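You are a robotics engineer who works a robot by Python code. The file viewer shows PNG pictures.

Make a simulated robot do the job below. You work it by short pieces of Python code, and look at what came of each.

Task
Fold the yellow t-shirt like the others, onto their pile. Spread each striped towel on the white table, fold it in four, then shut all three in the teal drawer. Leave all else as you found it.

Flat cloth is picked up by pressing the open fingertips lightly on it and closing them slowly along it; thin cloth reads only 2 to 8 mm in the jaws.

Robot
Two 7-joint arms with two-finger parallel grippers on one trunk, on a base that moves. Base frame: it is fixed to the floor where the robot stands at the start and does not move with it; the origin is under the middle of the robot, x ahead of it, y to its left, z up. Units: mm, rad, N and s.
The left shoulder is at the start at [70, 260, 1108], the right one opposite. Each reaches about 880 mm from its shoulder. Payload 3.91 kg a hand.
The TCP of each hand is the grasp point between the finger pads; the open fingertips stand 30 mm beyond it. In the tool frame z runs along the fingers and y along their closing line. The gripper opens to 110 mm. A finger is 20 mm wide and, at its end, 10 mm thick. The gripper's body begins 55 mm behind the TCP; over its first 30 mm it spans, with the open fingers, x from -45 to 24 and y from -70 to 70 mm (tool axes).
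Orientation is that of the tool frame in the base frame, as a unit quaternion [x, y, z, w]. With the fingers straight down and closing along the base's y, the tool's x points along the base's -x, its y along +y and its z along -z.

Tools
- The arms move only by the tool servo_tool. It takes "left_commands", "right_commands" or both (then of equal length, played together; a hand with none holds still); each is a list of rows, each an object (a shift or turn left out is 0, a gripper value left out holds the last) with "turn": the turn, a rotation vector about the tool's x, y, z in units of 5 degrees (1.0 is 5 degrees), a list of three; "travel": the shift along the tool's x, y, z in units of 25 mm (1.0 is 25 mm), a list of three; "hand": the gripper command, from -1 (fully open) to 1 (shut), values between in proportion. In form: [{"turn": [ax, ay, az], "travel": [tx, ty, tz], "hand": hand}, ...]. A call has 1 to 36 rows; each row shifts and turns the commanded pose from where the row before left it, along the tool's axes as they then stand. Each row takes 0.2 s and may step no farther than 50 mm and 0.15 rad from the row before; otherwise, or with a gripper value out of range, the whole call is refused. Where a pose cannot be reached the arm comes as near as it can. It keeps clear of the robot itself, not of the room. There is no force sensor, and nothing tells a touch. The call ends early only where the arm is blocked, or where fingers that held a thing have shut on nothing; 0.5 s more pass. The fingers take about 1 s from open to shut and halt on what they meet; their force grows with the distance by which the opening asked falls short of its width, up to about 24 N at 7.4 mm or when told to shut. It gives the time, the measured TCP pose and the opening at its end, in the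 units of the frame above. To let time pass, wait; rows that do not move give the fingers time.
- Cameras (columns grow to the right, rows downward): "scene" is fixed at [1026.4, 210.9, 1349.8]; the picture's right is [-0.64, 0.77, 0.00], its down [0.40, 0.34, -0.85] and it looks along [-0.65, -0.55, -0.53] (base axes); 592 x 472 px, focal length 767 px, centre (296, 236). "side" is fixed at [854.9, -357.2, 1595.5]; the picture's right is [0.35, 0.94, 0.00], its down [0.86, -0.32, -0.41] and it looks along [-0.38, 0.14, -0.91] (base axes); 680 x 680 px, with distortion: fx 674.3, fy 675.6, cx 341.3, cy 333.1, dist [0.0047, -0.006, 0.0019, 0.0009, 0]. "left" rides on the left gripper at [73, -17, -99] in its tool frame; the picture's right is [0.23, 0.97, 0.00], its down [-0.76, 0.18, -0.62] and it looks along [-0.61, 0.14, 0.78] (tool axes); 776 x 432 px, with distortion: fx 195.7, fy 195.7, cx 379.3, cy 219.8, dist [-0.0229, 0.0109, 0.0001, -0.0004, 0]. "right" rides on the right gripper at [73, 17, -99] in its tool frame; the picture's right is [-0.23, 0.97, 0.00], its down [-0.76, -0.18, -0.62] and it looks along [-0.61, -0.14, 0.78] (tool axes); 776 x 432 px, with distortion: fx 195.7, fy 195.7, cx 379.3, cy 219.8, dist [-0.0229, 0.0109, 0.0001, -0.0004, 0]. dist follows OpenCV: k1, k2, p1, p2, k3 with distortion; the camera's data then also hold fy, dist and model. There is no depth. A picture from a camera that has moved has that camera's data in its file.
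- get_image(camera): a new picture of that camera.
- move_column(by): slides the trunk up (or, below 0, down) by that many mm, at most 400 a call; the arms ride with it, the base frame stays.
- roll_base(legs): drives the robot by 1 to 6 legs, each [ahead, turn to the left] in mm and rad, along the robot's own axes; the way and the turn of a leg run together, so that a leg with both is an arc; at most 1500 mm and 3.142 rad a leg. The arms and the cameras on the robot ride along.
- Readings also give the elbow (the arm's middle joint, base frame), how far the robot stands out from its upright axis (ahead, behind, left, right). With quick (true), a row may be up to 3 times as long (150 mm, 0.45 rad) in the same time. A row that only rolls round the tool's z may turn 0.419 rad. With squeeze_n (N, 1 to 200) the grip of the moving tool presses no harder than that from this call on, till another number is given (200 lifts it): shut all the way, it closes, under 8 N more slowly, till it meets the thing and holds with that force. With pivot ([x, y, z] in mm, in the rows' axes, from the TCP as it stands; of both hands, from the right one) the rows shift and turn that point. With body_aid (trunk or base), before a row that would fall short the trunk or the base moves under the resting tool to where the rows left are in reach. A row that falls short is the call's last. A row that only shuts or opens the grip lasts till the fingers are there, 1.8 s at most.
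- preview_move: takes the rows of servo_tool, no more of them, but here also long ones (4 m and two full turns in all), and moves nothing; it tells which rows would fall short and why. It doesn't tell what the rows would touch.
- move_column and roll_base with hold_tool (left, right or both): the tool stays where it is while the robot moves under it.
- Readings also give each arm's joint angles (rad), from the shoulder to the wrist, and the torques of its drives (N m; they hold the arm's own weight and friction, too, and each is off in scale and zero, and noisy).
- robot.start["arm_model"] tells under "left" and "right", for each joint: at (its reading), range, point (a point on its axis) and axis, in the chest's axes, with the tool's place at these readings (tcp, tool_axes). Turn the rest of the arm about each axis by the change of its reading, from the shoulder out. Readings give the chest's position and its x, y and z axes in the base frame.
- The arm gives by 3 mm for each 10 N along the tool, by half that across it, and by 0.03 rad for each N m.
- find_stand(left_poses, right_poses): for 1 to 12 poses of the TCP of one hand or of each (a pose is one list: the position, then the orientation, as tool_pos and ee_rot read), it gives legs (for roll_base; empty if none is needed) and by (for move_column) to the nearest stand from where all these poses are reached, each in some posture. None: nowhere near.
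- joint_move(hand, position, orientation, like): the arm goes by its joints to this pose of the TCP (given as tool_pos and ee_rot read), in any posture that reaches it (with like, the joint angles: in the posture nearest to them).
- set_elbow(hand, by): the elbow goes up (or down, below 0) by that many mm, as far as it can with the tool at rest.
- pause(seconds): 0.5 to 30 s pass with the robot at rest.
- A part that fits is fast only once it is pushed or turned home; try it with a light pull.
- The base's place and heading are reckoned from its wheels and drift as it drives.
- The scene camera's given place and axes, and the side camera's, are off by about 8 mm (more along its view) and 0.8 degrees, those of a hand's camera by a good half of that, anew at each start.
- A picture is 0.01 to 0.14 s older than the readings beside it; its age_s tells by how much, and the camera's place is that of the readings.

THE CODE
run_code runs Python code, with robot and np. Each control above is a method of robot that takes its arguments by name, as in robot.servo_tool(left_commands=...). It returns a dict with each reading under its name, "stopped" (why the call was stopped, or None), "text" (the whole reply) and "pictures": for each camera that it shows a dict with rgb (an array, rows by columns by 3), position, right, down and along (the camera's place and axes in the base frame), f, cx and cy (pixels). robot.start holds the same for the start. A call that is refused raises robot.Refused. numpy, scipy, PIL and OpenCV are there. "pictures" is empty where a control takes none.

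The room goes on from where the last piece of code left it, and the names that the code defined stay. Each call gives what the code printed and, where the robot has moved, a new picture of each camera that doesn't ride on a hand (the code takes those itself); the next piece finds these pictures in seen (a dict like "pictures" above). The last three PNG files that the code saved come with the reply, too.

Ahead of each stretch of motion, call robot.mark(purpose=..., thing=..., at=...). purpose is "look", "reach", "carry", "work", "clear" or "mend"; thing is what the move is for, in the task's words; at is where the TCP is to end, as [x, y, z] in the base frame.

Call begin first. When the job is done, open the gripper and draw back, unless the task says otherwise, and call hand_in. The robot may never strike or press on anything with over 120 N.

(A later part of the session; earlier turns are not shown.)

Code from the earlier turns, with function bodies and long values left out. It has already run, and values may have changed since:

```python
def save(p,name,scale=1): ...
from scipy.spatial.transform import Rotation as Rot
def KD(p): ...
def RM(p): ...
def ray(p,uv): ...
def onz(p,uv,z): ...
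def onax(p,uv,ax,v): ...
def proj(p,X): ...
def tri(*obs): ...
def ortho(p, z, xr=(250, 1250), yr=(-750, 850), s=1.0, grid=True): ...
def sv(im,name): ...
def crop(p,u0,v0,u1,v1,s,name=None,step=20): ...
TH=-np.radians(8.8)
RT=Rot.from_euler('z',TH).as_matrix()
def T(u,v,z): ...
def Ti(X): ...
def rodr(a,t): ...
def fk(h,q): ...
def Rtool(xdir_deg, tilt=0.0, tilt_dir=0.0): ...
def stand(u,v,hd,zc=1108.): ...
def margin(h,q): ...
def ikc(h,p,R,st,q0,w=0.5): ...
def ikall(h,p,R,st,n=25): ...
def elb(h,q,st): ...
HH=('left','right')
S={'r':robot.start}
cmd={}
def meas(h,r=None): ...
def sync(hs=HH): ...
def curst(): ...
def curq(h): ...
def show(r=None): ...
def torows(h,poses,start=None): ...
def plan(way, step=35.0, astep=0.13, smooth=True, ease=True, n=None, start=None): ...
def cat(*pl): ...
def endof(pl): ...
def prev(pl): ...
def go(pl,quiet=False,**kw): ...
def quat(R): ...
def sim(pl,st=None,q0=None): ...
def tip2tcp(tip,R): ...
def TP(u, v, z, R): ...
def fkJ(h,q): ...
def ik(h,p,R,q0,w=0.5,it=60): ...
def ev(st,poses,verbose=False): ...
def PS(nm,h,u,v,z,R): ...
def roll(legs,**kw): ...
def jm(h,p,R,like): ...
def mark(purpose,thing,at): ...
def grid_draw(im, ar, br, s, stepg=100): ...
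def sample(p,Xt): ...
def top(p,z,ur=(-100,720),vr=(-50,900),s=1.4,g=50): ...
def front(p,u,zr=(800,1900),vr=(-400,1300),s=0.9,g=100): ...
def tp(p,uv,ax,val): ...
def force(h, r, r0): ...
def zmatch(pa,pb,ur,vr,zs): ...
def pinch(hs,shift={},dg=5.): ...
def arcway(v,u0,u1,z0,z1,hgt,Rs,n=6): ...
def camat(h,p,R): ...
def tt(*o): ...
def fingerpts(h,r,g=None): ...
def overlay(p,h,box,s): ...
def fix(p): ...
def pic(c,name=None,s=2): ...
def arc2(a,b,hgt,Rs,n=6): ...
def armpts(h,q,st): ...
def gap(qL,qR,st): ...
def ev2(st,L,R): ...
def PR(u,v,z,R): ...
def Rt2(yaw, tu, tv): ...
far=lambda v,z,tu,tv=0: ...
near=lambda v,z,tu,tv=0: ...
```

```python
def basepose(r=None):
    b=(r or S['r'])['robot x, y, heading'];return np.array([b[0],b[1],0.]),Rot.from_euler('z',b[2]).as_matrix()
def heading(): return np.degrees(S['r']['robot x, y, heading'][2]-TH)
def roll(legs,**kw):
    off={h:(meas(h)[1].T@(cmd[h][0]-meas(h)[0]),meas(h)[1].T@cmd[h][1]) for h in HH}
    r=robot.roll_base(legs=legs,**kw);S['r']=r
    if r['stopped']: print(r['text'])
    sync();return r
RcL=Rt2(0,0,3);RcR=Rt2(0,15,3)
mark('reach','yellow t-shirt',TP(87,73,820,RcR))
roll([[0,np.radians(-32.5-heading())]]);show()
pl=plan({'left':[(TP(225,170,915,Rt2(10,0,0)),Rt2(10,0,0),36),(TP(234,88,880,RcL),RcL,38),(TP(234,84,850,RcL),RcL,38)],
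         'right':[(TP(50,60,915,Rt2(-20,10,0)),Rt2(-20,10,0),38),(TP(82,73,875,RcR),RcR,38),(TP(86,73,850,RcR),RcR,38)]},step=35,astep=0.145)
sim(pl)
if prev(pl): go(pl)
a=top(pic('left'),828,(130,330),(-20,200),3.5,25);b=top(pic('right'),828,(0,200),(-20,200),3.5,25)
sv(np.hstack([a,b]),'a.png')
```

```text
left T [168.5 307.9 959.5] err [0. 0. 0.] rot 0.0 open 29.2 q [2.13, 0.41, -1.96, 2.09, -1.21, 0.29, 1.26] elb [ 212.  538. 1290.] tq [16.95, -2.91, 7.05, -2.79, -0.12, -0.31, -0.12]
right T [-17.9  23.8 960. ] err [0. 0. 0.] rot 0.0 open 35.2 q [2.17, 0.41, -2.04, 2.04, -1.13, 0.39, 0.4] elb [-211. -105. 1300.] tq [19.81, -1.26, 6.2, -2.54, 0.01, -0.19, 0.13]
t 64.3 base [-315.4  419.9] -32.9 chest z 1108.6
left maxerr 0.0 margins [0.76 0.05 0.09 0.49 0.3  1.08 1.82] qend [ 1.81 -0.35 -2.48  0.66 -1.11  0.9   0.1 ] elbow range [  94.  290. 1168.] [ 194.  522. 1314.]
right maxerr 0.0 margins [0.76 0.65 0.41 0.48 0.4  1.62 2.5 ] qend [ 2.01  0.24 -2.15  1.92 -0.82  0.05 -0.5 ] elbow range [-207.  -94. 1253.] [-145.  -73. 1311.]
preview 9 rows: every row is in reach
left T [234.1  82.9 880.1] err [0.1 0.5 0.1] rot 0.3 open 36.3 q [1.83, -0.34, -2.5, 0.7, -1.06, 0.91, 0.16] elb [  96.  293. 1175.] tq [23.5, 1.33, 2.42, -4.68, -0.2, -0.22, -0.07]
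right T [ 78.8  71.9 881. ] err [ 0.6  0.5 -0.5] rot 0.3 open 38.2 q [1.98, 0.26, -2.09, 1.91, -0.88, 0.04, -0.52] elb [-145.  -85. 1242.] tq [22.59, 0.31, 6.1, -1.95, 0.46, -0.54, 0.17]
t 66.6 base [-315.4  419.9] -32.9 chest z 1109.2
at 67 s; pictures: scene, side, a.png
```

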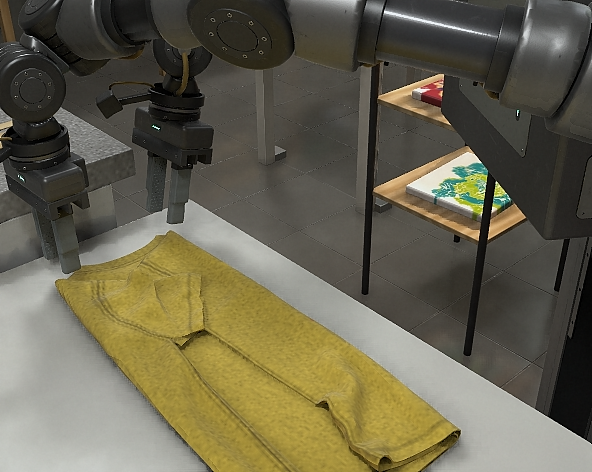

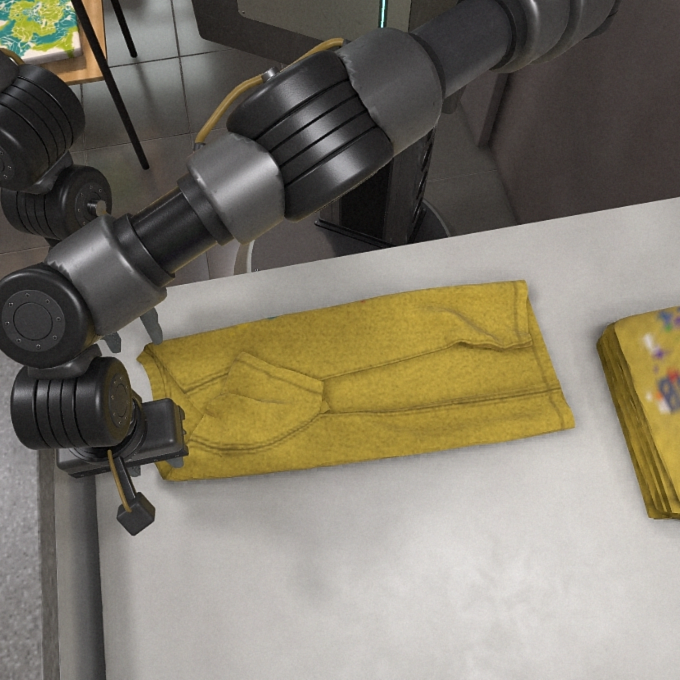

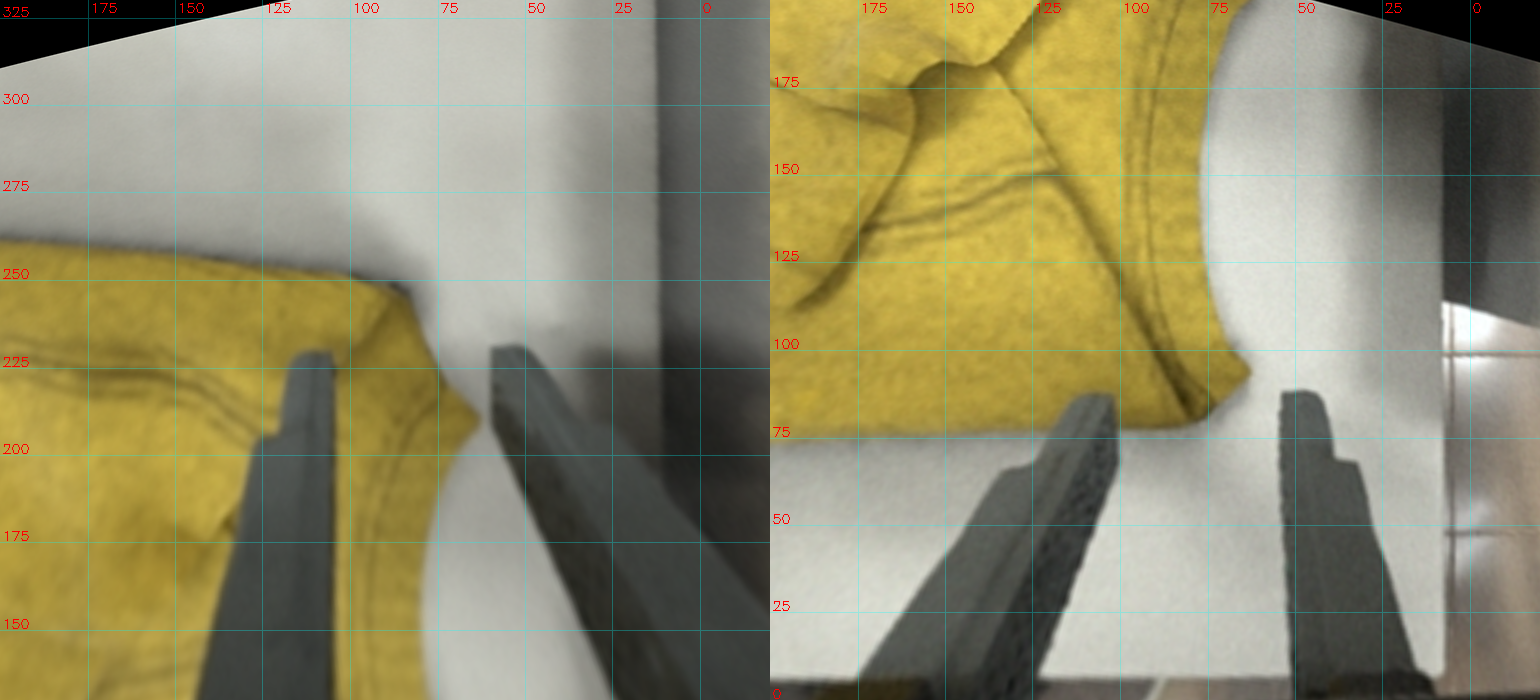

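```python
RcR=Rt2(0,11,3)
mark('reach','yellow t-shirt',TP(91,79,820,RcR))
pl=plan({'left':[(TP(235,90,833,RcL),RcL,36),(TP(235,90,820,RcL),RcL,36)],'right':[(TP(91,79,833,RcR),RcR,38),(TP(91,79,820,RcR),RcR,38)]},step=14)
if prev(pl):
    go(pl)
    mark('work','yellow t-shirt',TP(91,93,820,RcR))
    go(pinch(HH,{'left':(0,15,0),'right':(0,16,0)},dg=4))
sv(np.vstack([crop(pic('left'),280,120,500,280,4),crop(pic('right'),280,120,500,280,4)]),'a.png')
crop(pic('scene'),0,180,300,380,5,'c.png')
sv(top(pic('side'),830,(0,480),(0,700),2),'b.png')
```

```text
preview 4 rows: every row is in reach
left T [235.2  89.1 852.7] err [0.2 0.7 2.7] rot 0.5 open 36.3 q [1.78, -0.32, -2.47, 0.73, -1.05, 0.83, 0.17] elb [ 105.  297. 1161.] tq [19.33, -0.7, 2.13, -3.78, 0.05, -0.18, -0.15]
right T [ 85.4  78.4 853.7] err [0.1 1.  2.4] rot 0.3 open 38.0 q [1.92, 0.21, -2.11, 1.82, -0.89, 0.08, -0.54] elb [-124.  -73. 1222.] tq [20.68, -0.17, 5.39, -1.31, 0.12, -0.1, 0.05]
t 67.9 base [-315.4  419.9] -32.9 chest z 1109.4
left T [235.  102.2 853.8] err [0.  0.2 3.8] rot 0.4 open 3.7 q [1.8, -0.25, -2.35, 0.82, -1.12, 0.72, 0.13] elb [ 122.  311. 1169.] tq [19.46, 0.29, 2.36, -3.59, -0.19, -0.39, -0.16]
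right T [ 85.1  92.8 854.4] err [-0.2  1.   3.1] rot 0.4 open 2.8 q [1.92, 0.18, -2.1, 1.84, -0.9, 0.07, -0.5] elb [-117.  -65. 1223.] tq [19.5, -0.05, 4.02, -0.89, 0.17, 0.08, 0.2]
t 70.0 base [-315.4  419.9] -32.9 chest z 1109.1
at 70 s; pictures: scene, side, a.png, c.png, b.png
```

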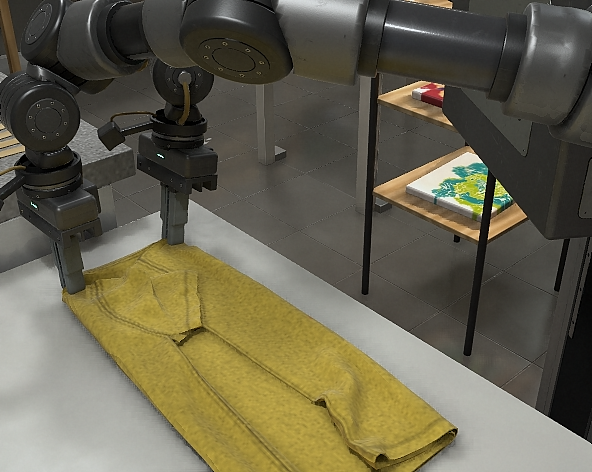

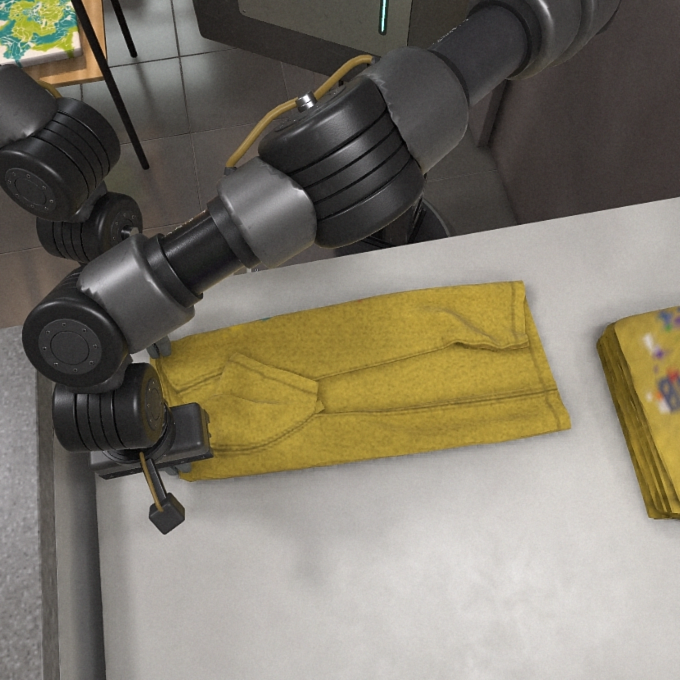

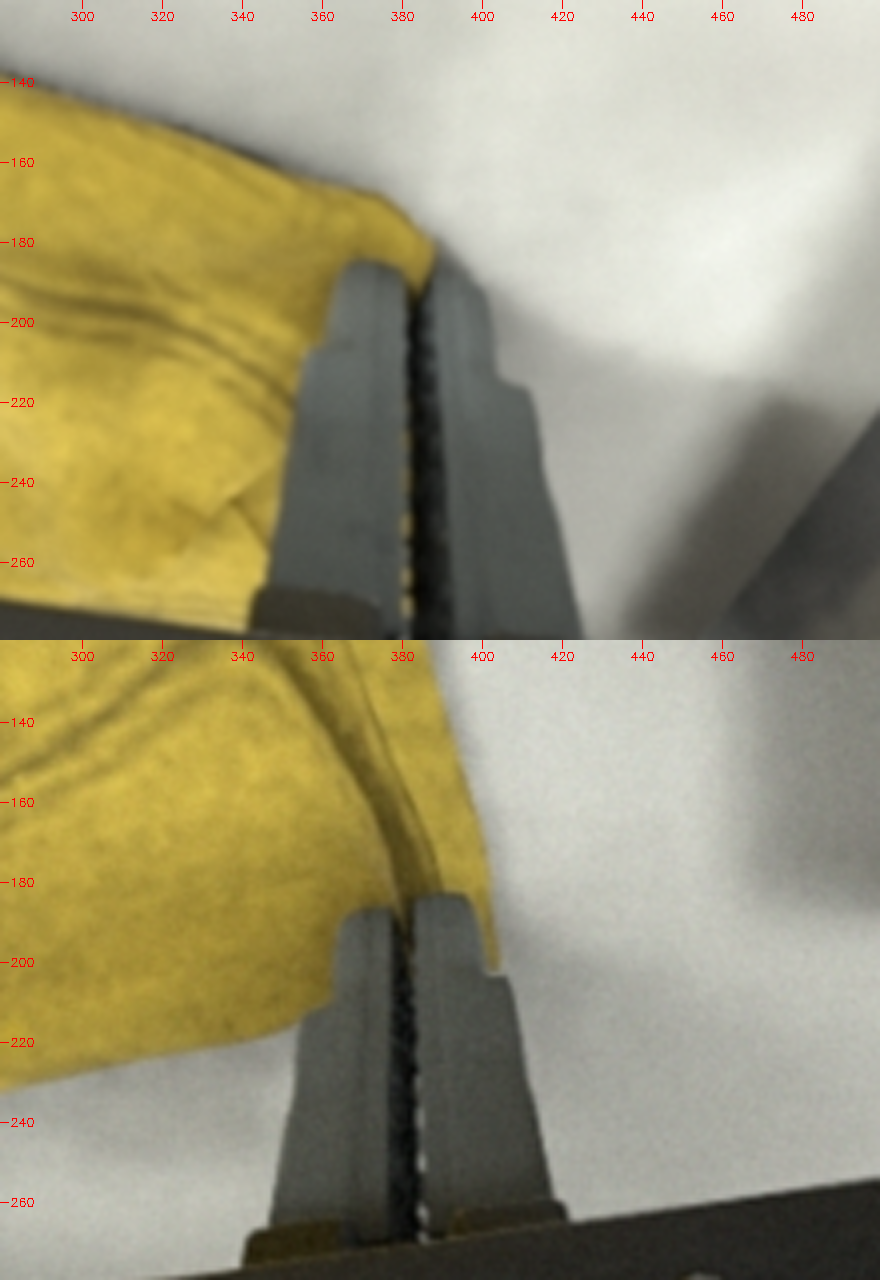

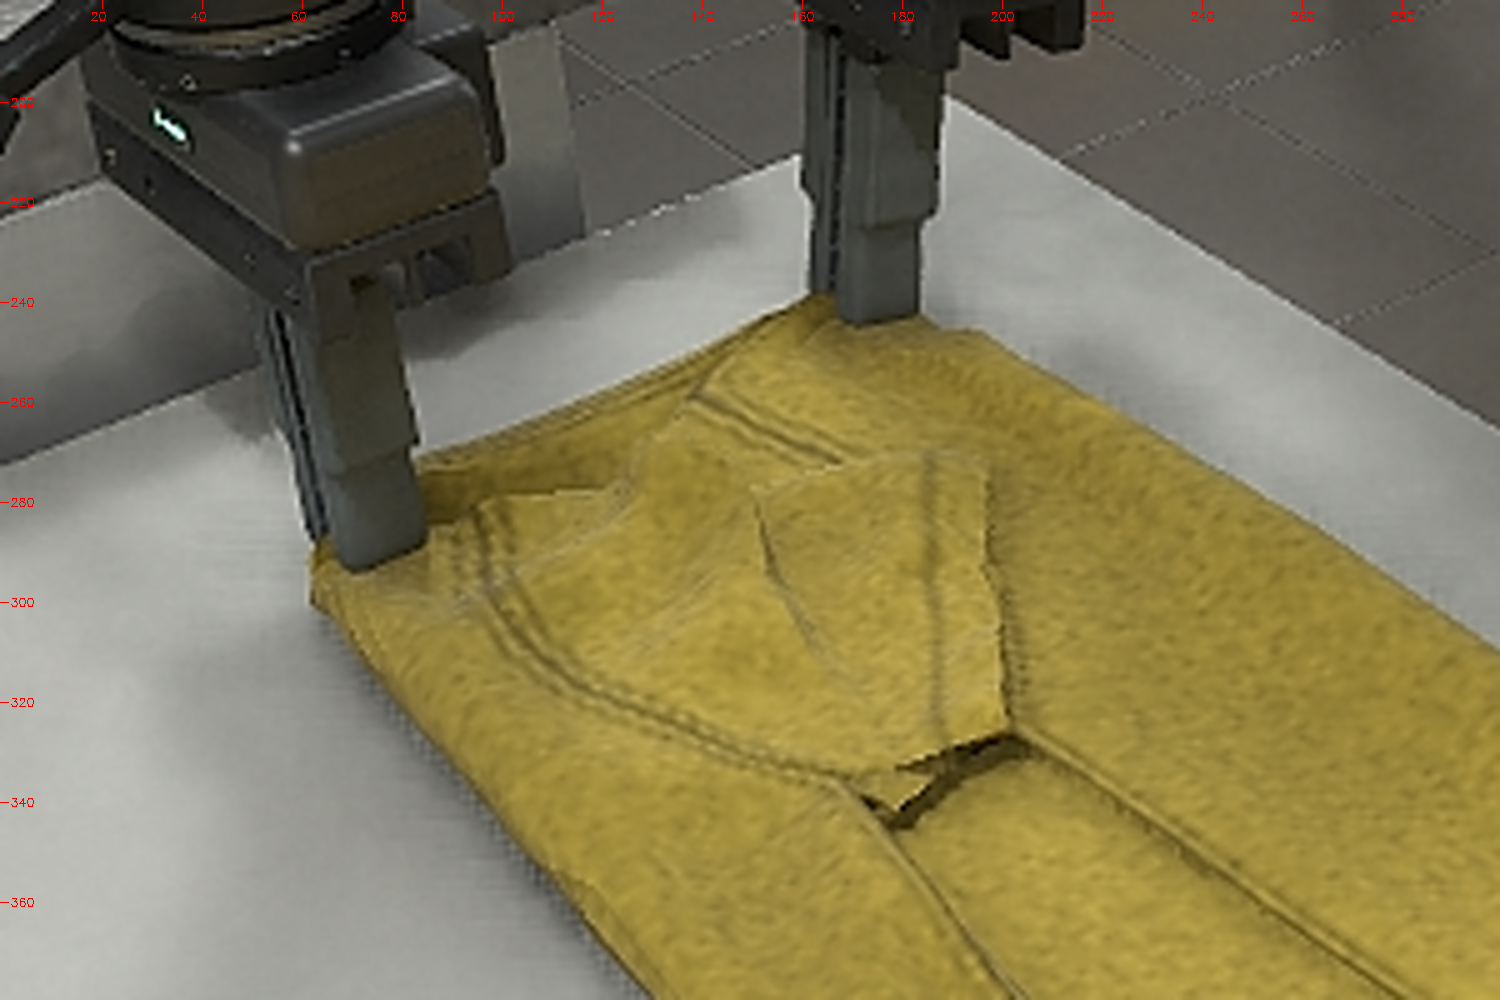

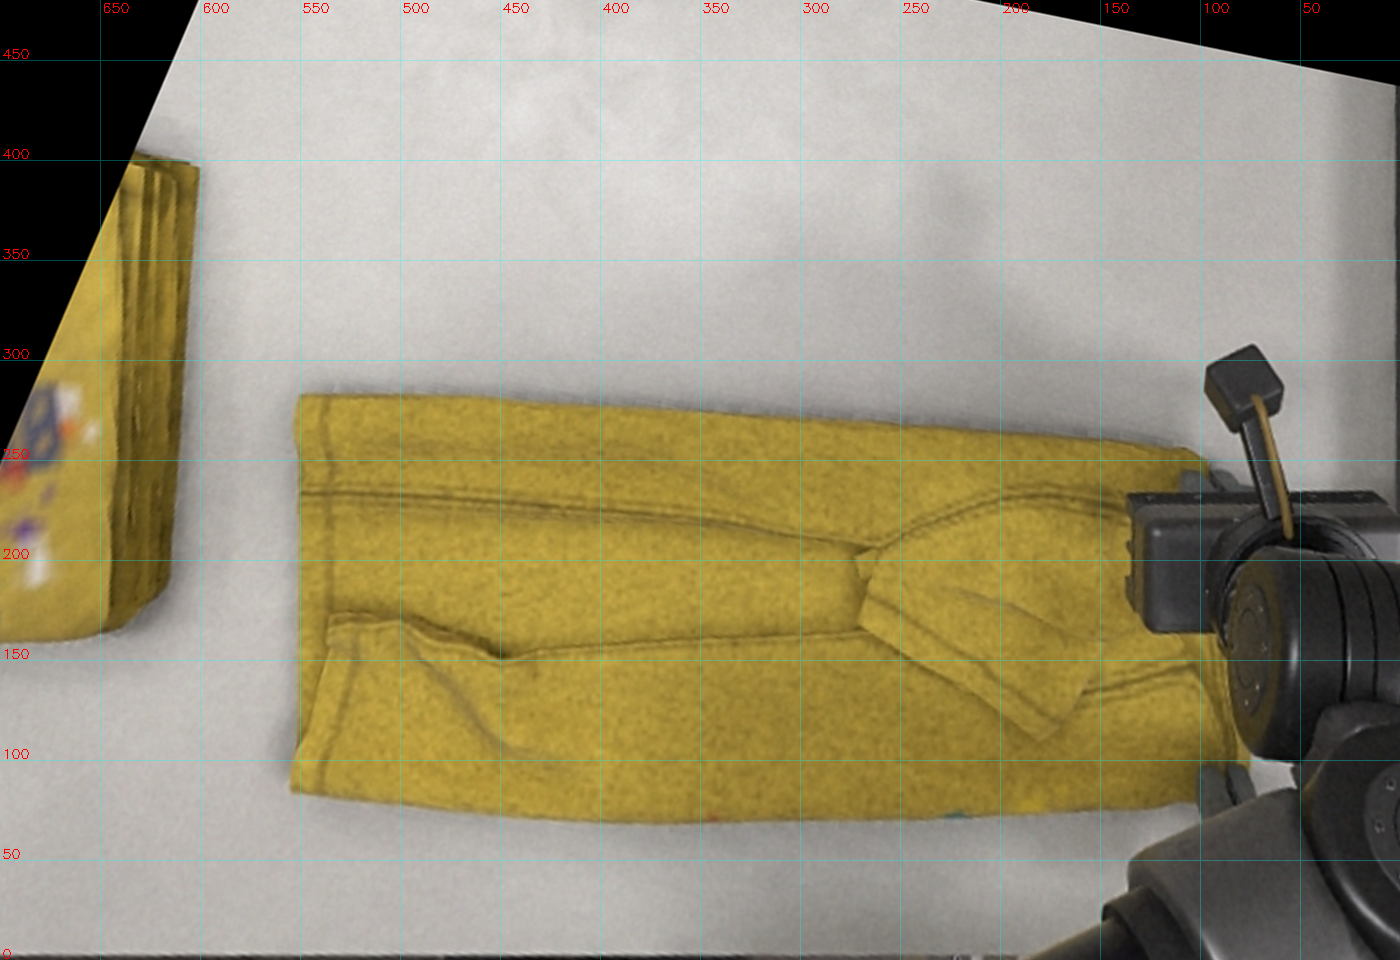

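```python
RmL=Rt2(0,0,-22);RmR=Rt2(0,13,18)
def W(u,v,z,R,g=0): return (TP(u,v,z,R),R,g)
mark('work','yellow t-shirt',TP(110,515,850,RmR))
pl=plan({'left':[W(235,128,872,Rt2(0,0,-2)),W(238,195,945,Rt2(0,0,-8)),W(243,280,985,Rt2(0,0,-15)),W(249,370,975,RmL)],
         'right':[W(92,120,872,Rt2(0,12,6)),W(95,190,947,Rt2(0,13,10)),W(100,278,990,Rt2(0,13,14)),W(106,370,982,RmR)]},step=28)
sim(pl)
if prev(pl): go(pl)
crop(pic('scene'),0,0,592,472,2.2,'c.png')
```

```text
left maxerr 0.0 margins [0.69 0.2  0.29 0.44 0.32 1.35 2.64] qend [ 2.27  0.88 -2.09  2.07 -1.    0.33  0.26] elbow range [ 132.  323. 1177.] [ 213.  718. 1303.]
right maxerr 0.0 margins [0.81 0.23 0.48 0.62 0.54 1.65 2.5 ] qend [ 2.12 -0.17 -1.69  1.73 -0.89  0.32 -0.08] elbow range [-133.  -65. 1229.] [ -83.   76. 1315.]
preview 14 rows: every row is in reach
left T [ 248.7  381.7 1002.9] err [-0.3  0.5  0.1] rot 0.2 open 3.5 q [2.19, 0.9, -1.95, 2.08, -1.1, 0.31, 0.26] elb [ 217.  720. 1249.] tq [15.15, -8.21, 8.04, -2.8, 0.56, -0.22, -0.09]
right T [ 100.3  361.4 1012.8] err [0.7 0.7 0.8] rot 0.2 open 2.5 q [2.13, -0.18, -1.69, 1.74, -0.88, 0.32, -0.06] elb [ -83.   77. 1302.] tq [16.93, 5.87, 6.45, -3.21, 0.83, -0.42, 0.09]
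t 73.3 base [-315.4  419.9] -32.9 chest z 1109.1
at 73 s; pictures: scene, side, c.png
```

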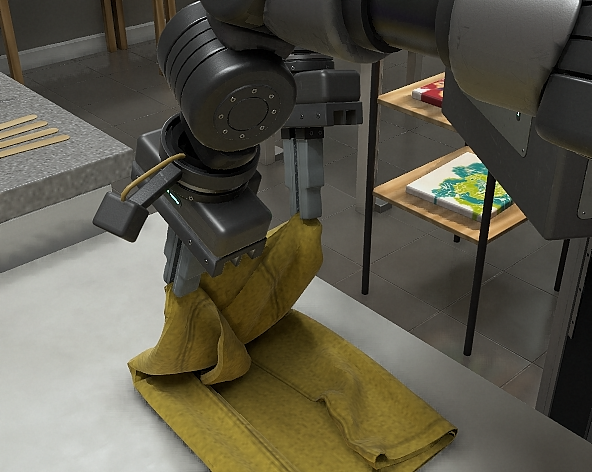

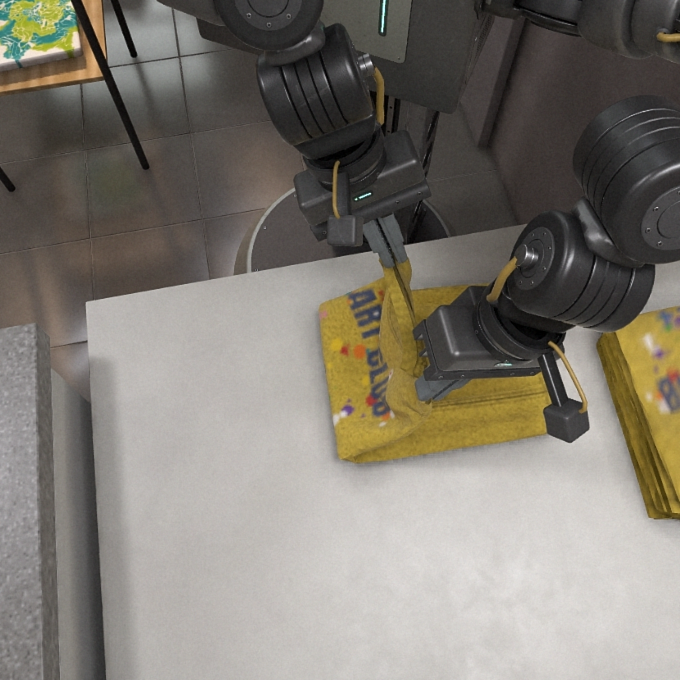

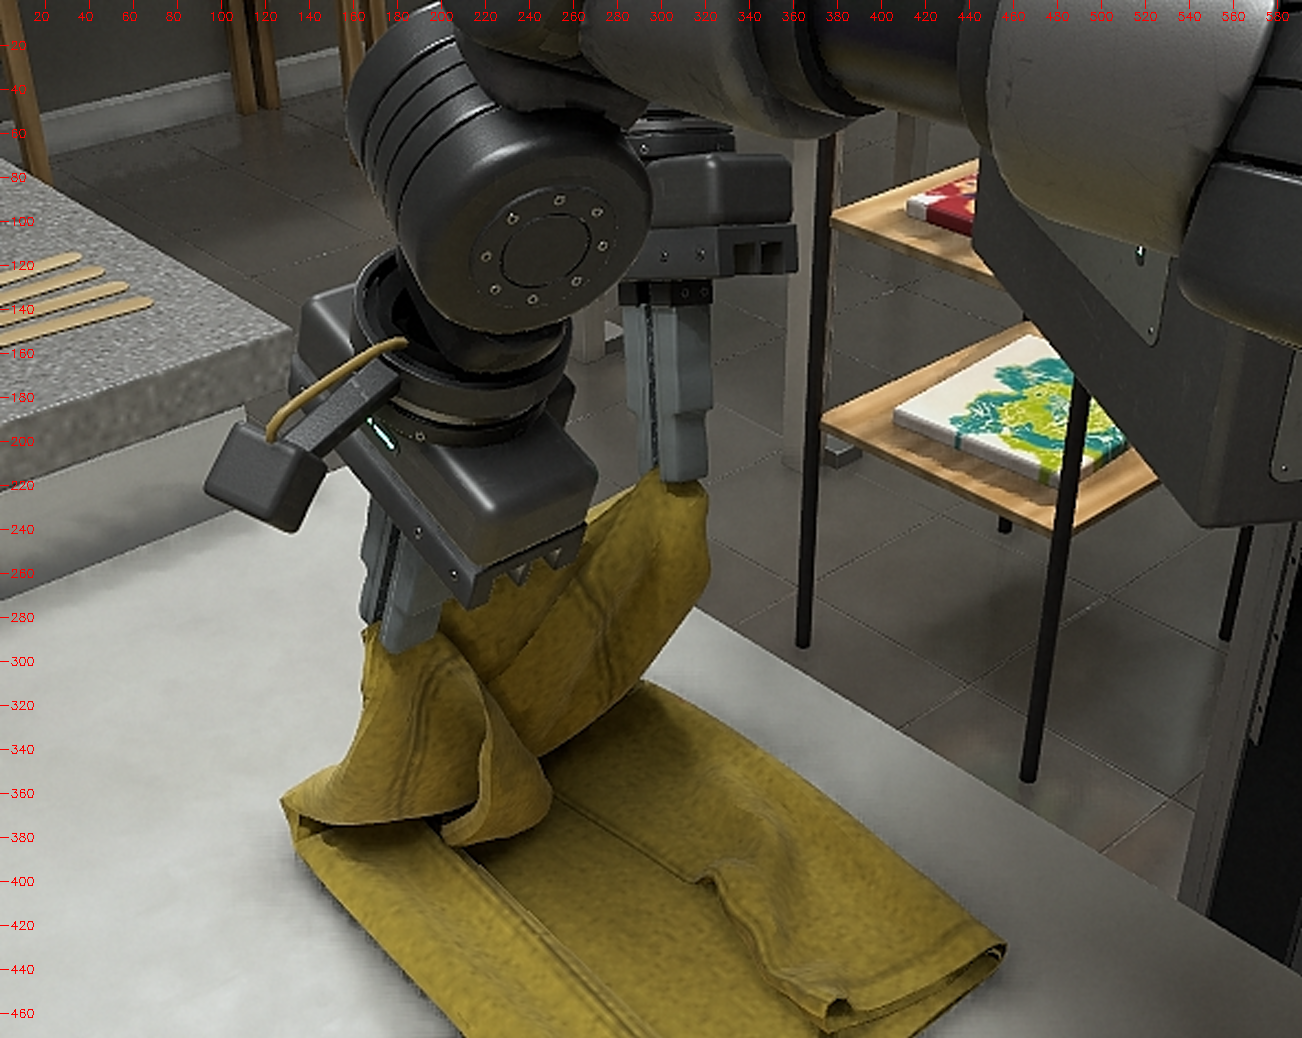

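```python
before={h:meas(h) for h in HH}
r=roll([[0,np.radians(9-heading())]],hold_tool='both');print(r['text'][:300]);show()
for h in HH: print(((meas(h)[0]-before[h][0])@RT).round(1))
sv(top(pic('side'),830,(0,480),(0,700),2),'b.png')
ReL=Rt2(0,-3,-22);ReR=Rt2(0,12,-6)
pl=plan({'left':[W(251,440,940,Rt2(0,-1,-22)),W(253,490,885,ReL),W(254,508,852,ReL)],
         'right':[W(108,445,947,Rt2(0,12,8)),W(110,498,888,Rt2(0,12,-2)),W(110,517,852,ReR)]},step=24)
sim(pl);prev(pl)
```

```text
t: 80.1
left_tool_pos: [679.7, -198.0, 1002.4]
left_ee_rot: [0.978, -0.079, -0.013, 0.191]
left_opening: 3.5
left_joint angles: [2.028, -0.155, -1.929, 1.18, -0.887, 0.679, -0.131]
left_joint torques: [19.73, 2.63, 6.46, -3.82, 0.61, -0.23, -0.16]
left_elbow: [538.0, 104.0, 1262.0]
right_tool_pos: [
left T [ 248.3  374.4 1002.4] err [0. 0. 0.] rot 0.0 open 3.5 q [2.03, -0.16, -1.93, 1.18, -0.89, 0.68, -0.13] elb [  62.  651. 1262.] tq [19.73, 2.63, 6.46, -3.82, 0.61, -0.23, -0.16]
right T [  99.8  355.8 1012.5] err [0. 0. 0.] rot 0.0 open 2.8 q [2.24, 0.53, -1.78, 2.45, -1.05, 0.12, 0.55] elb [  84.   49. 1316.] tq [16.52, -1.6, 5.57, -3.37, 0.27, -0.57, 0.01]
t 80.1 base [-315.5  425.4] 8.5 chest z 1108.9
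[-0.4 -7.3 -0.5]
[-0.4 -5.6 -0.3]
left maxerr 0.0 margins [0.94 0.27 0.51 1.14 0.58 1.34 2.7 ] qend [ 1.84  0.14 -2.06  1.37 -0.81  0.55 -0.31] elbow range [  63.  660. 1196.] [  78.  767. 1262.]
right maxerr 0.0 margins [0.73 0.13 0.58 0.09 0.32 1.79 2.35] qend [ 2.05 -0.27 -1.99  1.82 -1.15  0.21  0.62] elbow range [  88.   68. 1262.] [ 101.  347. 1330.]
preview 11 rows: every row is in reach
at 80 s; pictures: scene, side, b.png
```

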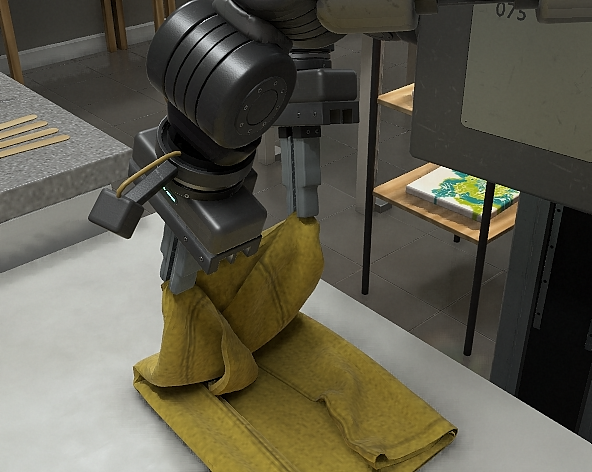

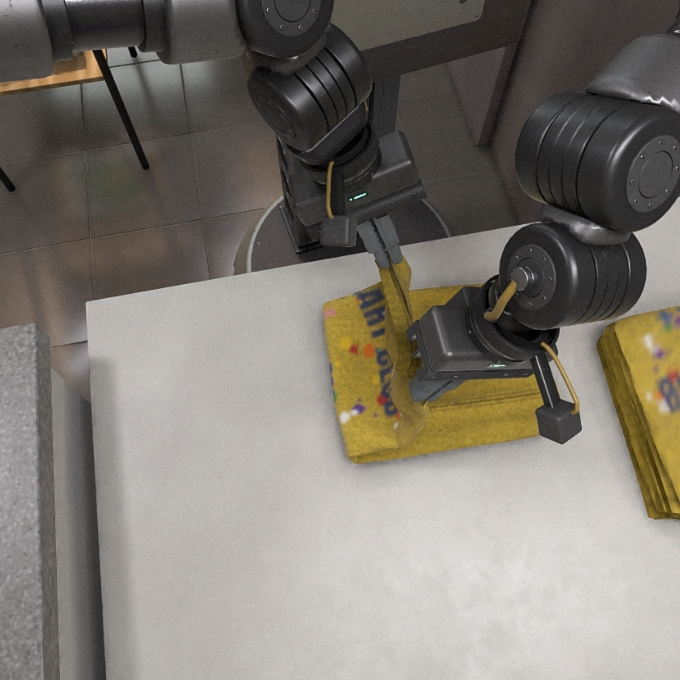

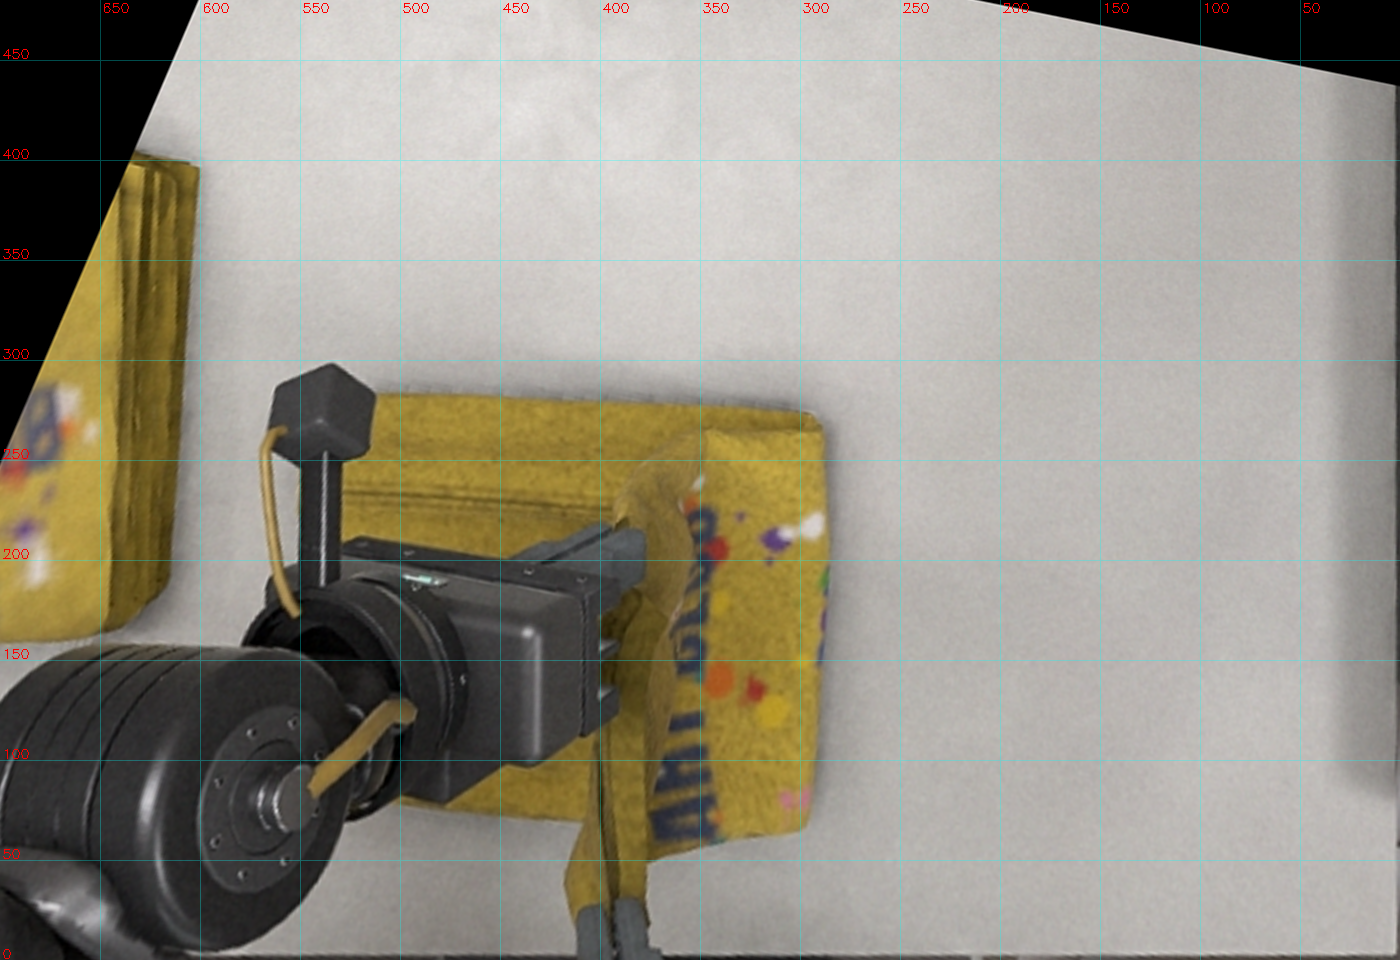

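```python
pl=plan({'left':[W(251,435,940,Rt2(0,-1,-22)),W(253,482,887,ReL),W(254,500,853,ReL)],
         'right':[W(108,440,947,Rt2(0,12,8)),W(110,490,890,Rt2(0,12,-2)),W(110,509,853,ReR)]},step=24)
go(pl)
sv(top(pic('side'),840,(0,480),(200,750),2.4),'b.png')
crop(pic('scene'),100,200,592,472,3,'c.png')
sv(np.vstack([pic('left')['rgb'],pic('right')['rgb']]),'a.png')
```

```text
left T [255.3 511.6 881.1] err [-0.1  0.3 -0.2] rot 0.1 open 3.5 q [1.83, 0.13, -2.04, 1.36, -0.82, 0.55, -0.31] elb [  79.  762. 1195.] tq [22.18, -0.54, 7.09, -1.69, 0.75, -0.24, -0.13]
right T [103.4 511.8 884.4] err [-0.4 -0.3  0.1] rot 0.2 open 2.5 q [2.02, -0.24, -1.96, 1.84, -1.19, 0.19, 0.62] elb [ 101.  337. 1257.] tq [18.87, 3.65, 5.13, -2.75, -0.5, -0.17, 0.03]
t 82.7 base [-315.5  425.4] 8.5 chest z 1109.4
at 83 s; pictures: scene, side, b.png, c.png, a.png
```

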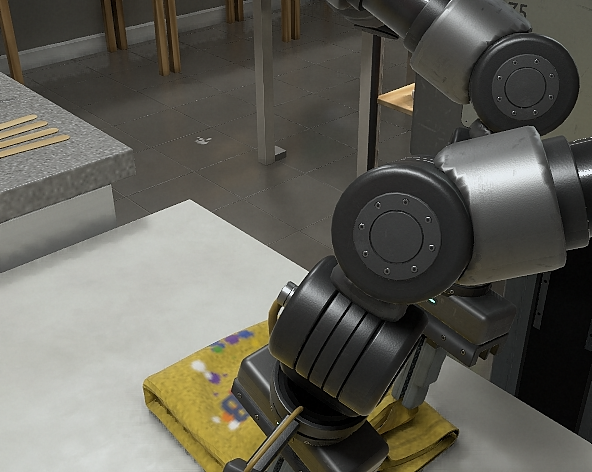

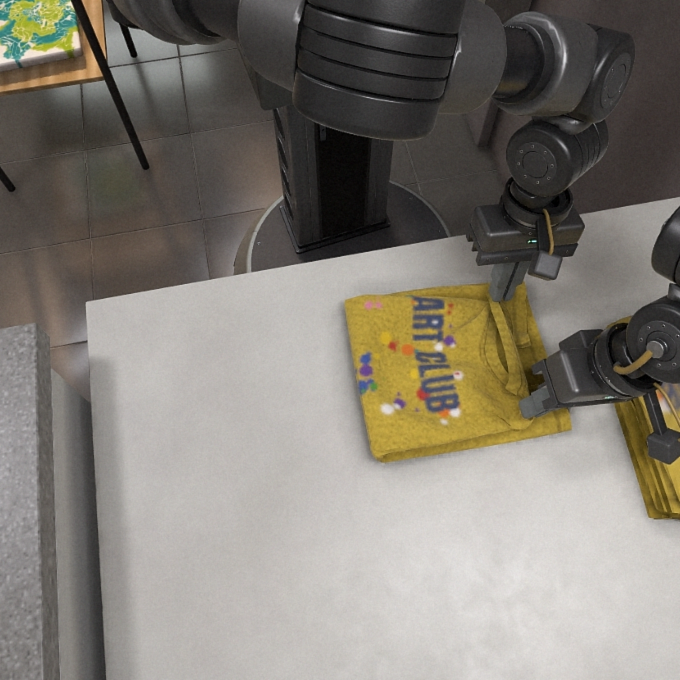

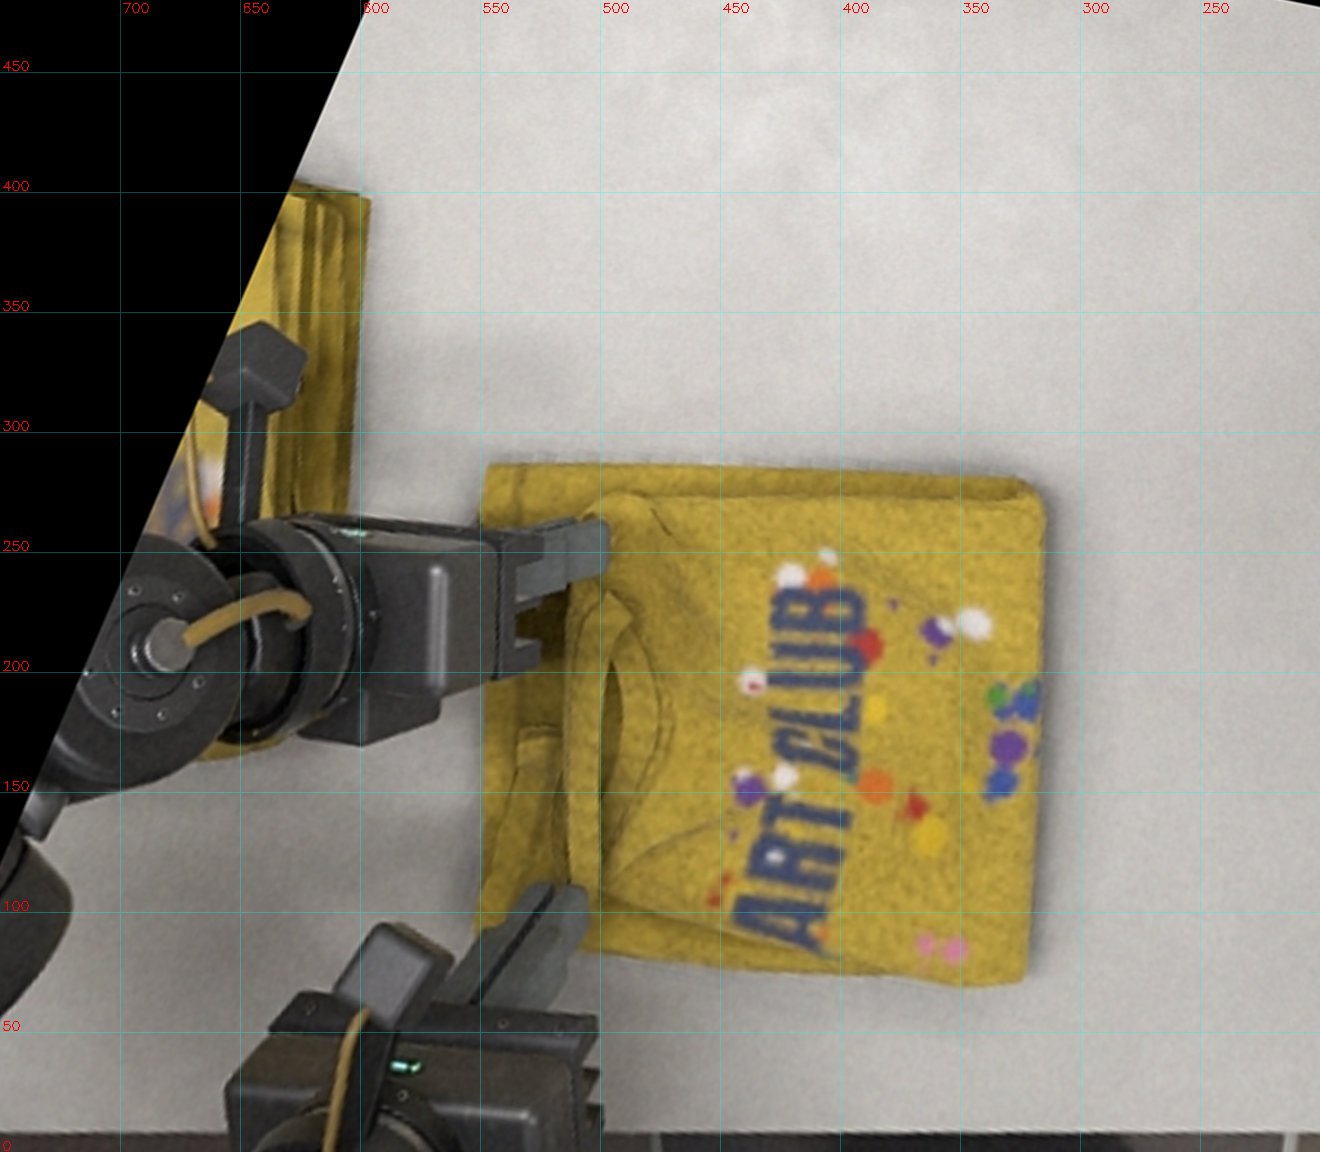

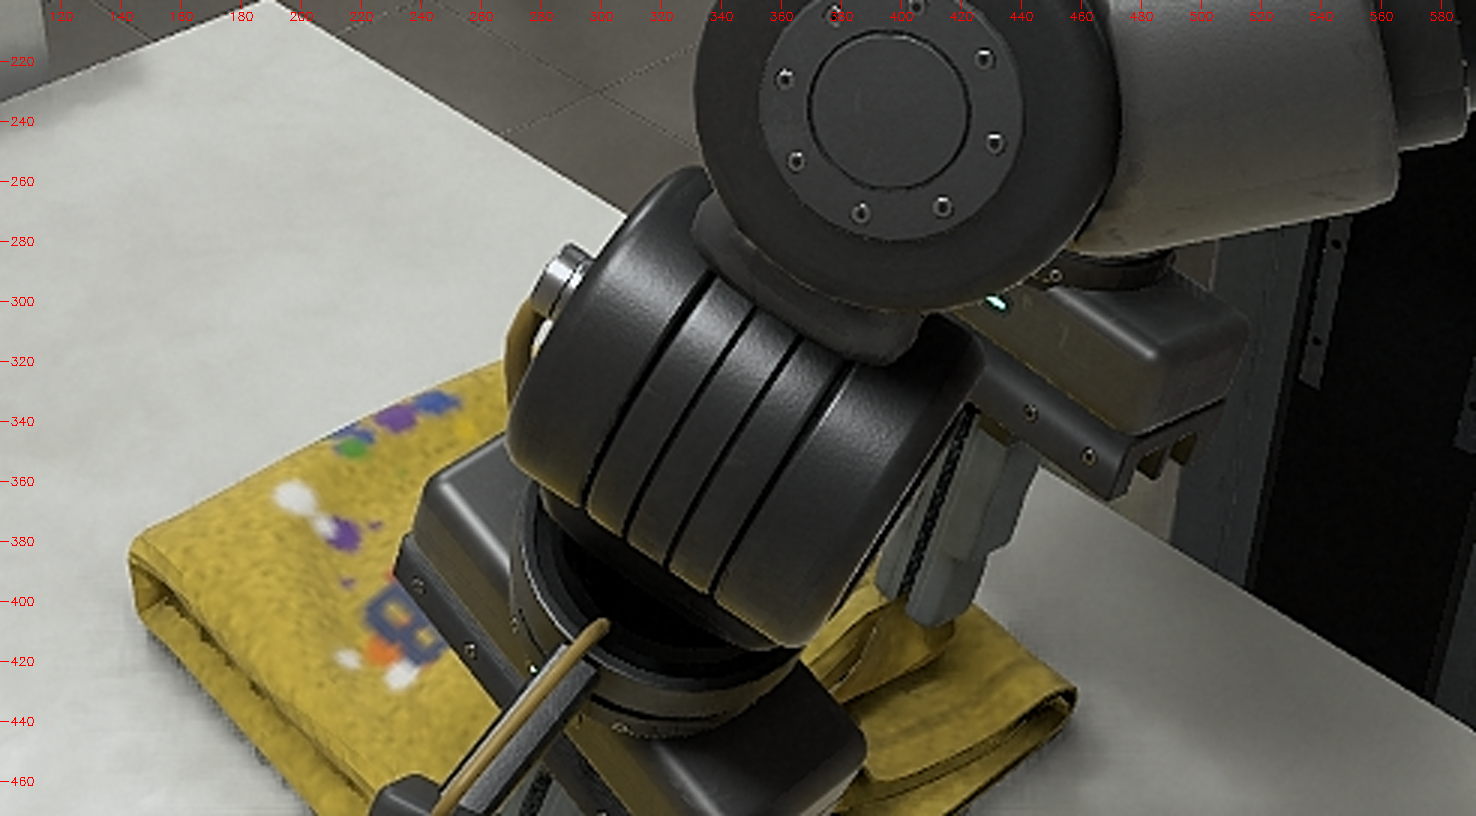

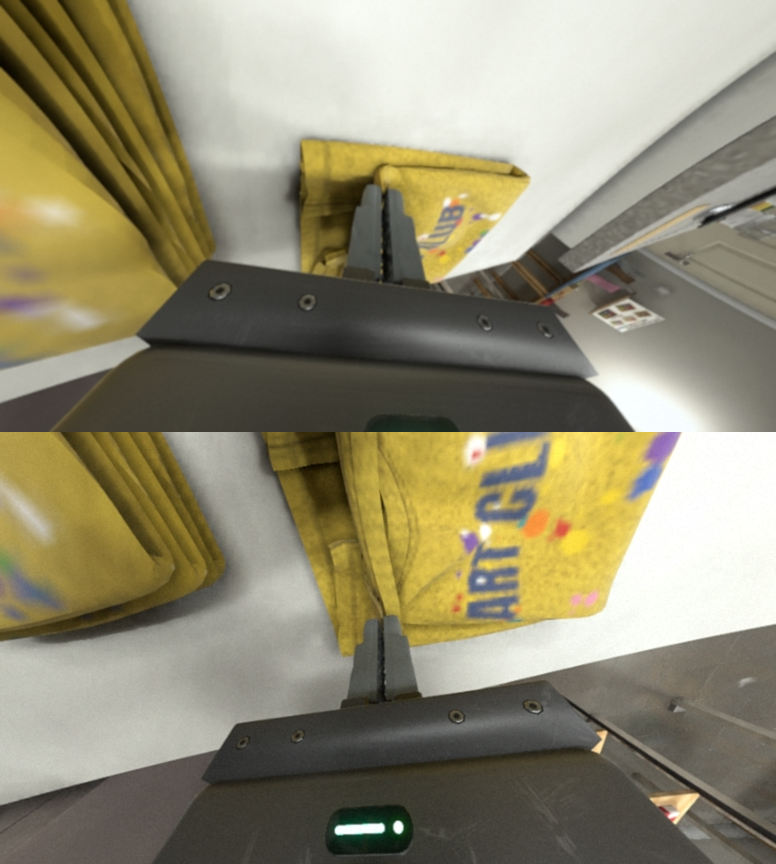

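```python
mark('clear','yellow t-shirt',TP(110,520,940,ReR))
a=plan({'left':[W(255,503,846,ReL,0)],'right':[W(108,511,846,ReR,0)]},n=1)
b=plan({'left':[(None,None,15)],'right':[(None,None,15)]},n=2,start=endof(a))
R1=Rt2(0,0,-10);R2=Rt2(0,12,3);R3=Rt2(0,12,10)
c=plan({'left':[W(255,525,850,ReL,20),W(255,545,875,ReL,26),W(262,535,950,R1,34)],'right':[W(108,532,850,Rt2(0,12,-2),20),W(108,550,875,R2,26),W(108,535,950,R3,34)]},step=22,start=endof(b))
pl=cat(a,b,c)
if prev(pl): go(pl)
sv(top(pic('side'),840,(0,480),(200,750),2.4),'b.png')
a=top(pic('left'),838,(0,350),(250,650),2);b=top(pic('right'),838,(0,350),(250,650),2)
sv(np.hstack([a,b]),'a.png')
crop(pic('scene'),100,200,592,472,3,'c.png')
```

```text
preview 11 rows: every row is in reach
left T [262.3 540.3 979.7] err [0.3 0.1 0.2] rot 0.3 open 33.1 q [2.08, 0.04, -2.12, 1.32, -0.99, 0.69, -0.33] elb [  53.  728. 1281.] tq [20.88, 1.15, 6.23, -3.61, 0.24, -0.09, -0.11]
right T [102.  530.3 981. ] err [0.1 0.6 0. ] rot 0.1 open 34.3 q [2.15, -0.04, -1.77, 1.96, -1.11, 0.18, 0.61] elb [ 101.  265. 1310.] tq [18.06, 3.39, 6.24, -3.21, 0.11, -0.39, 0.04]
t 90.7 base [-315.5  425.4] 8.5 chest z 1108.7
at 91 s; pictures: scene, side, b.png, a.png, c.png
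```

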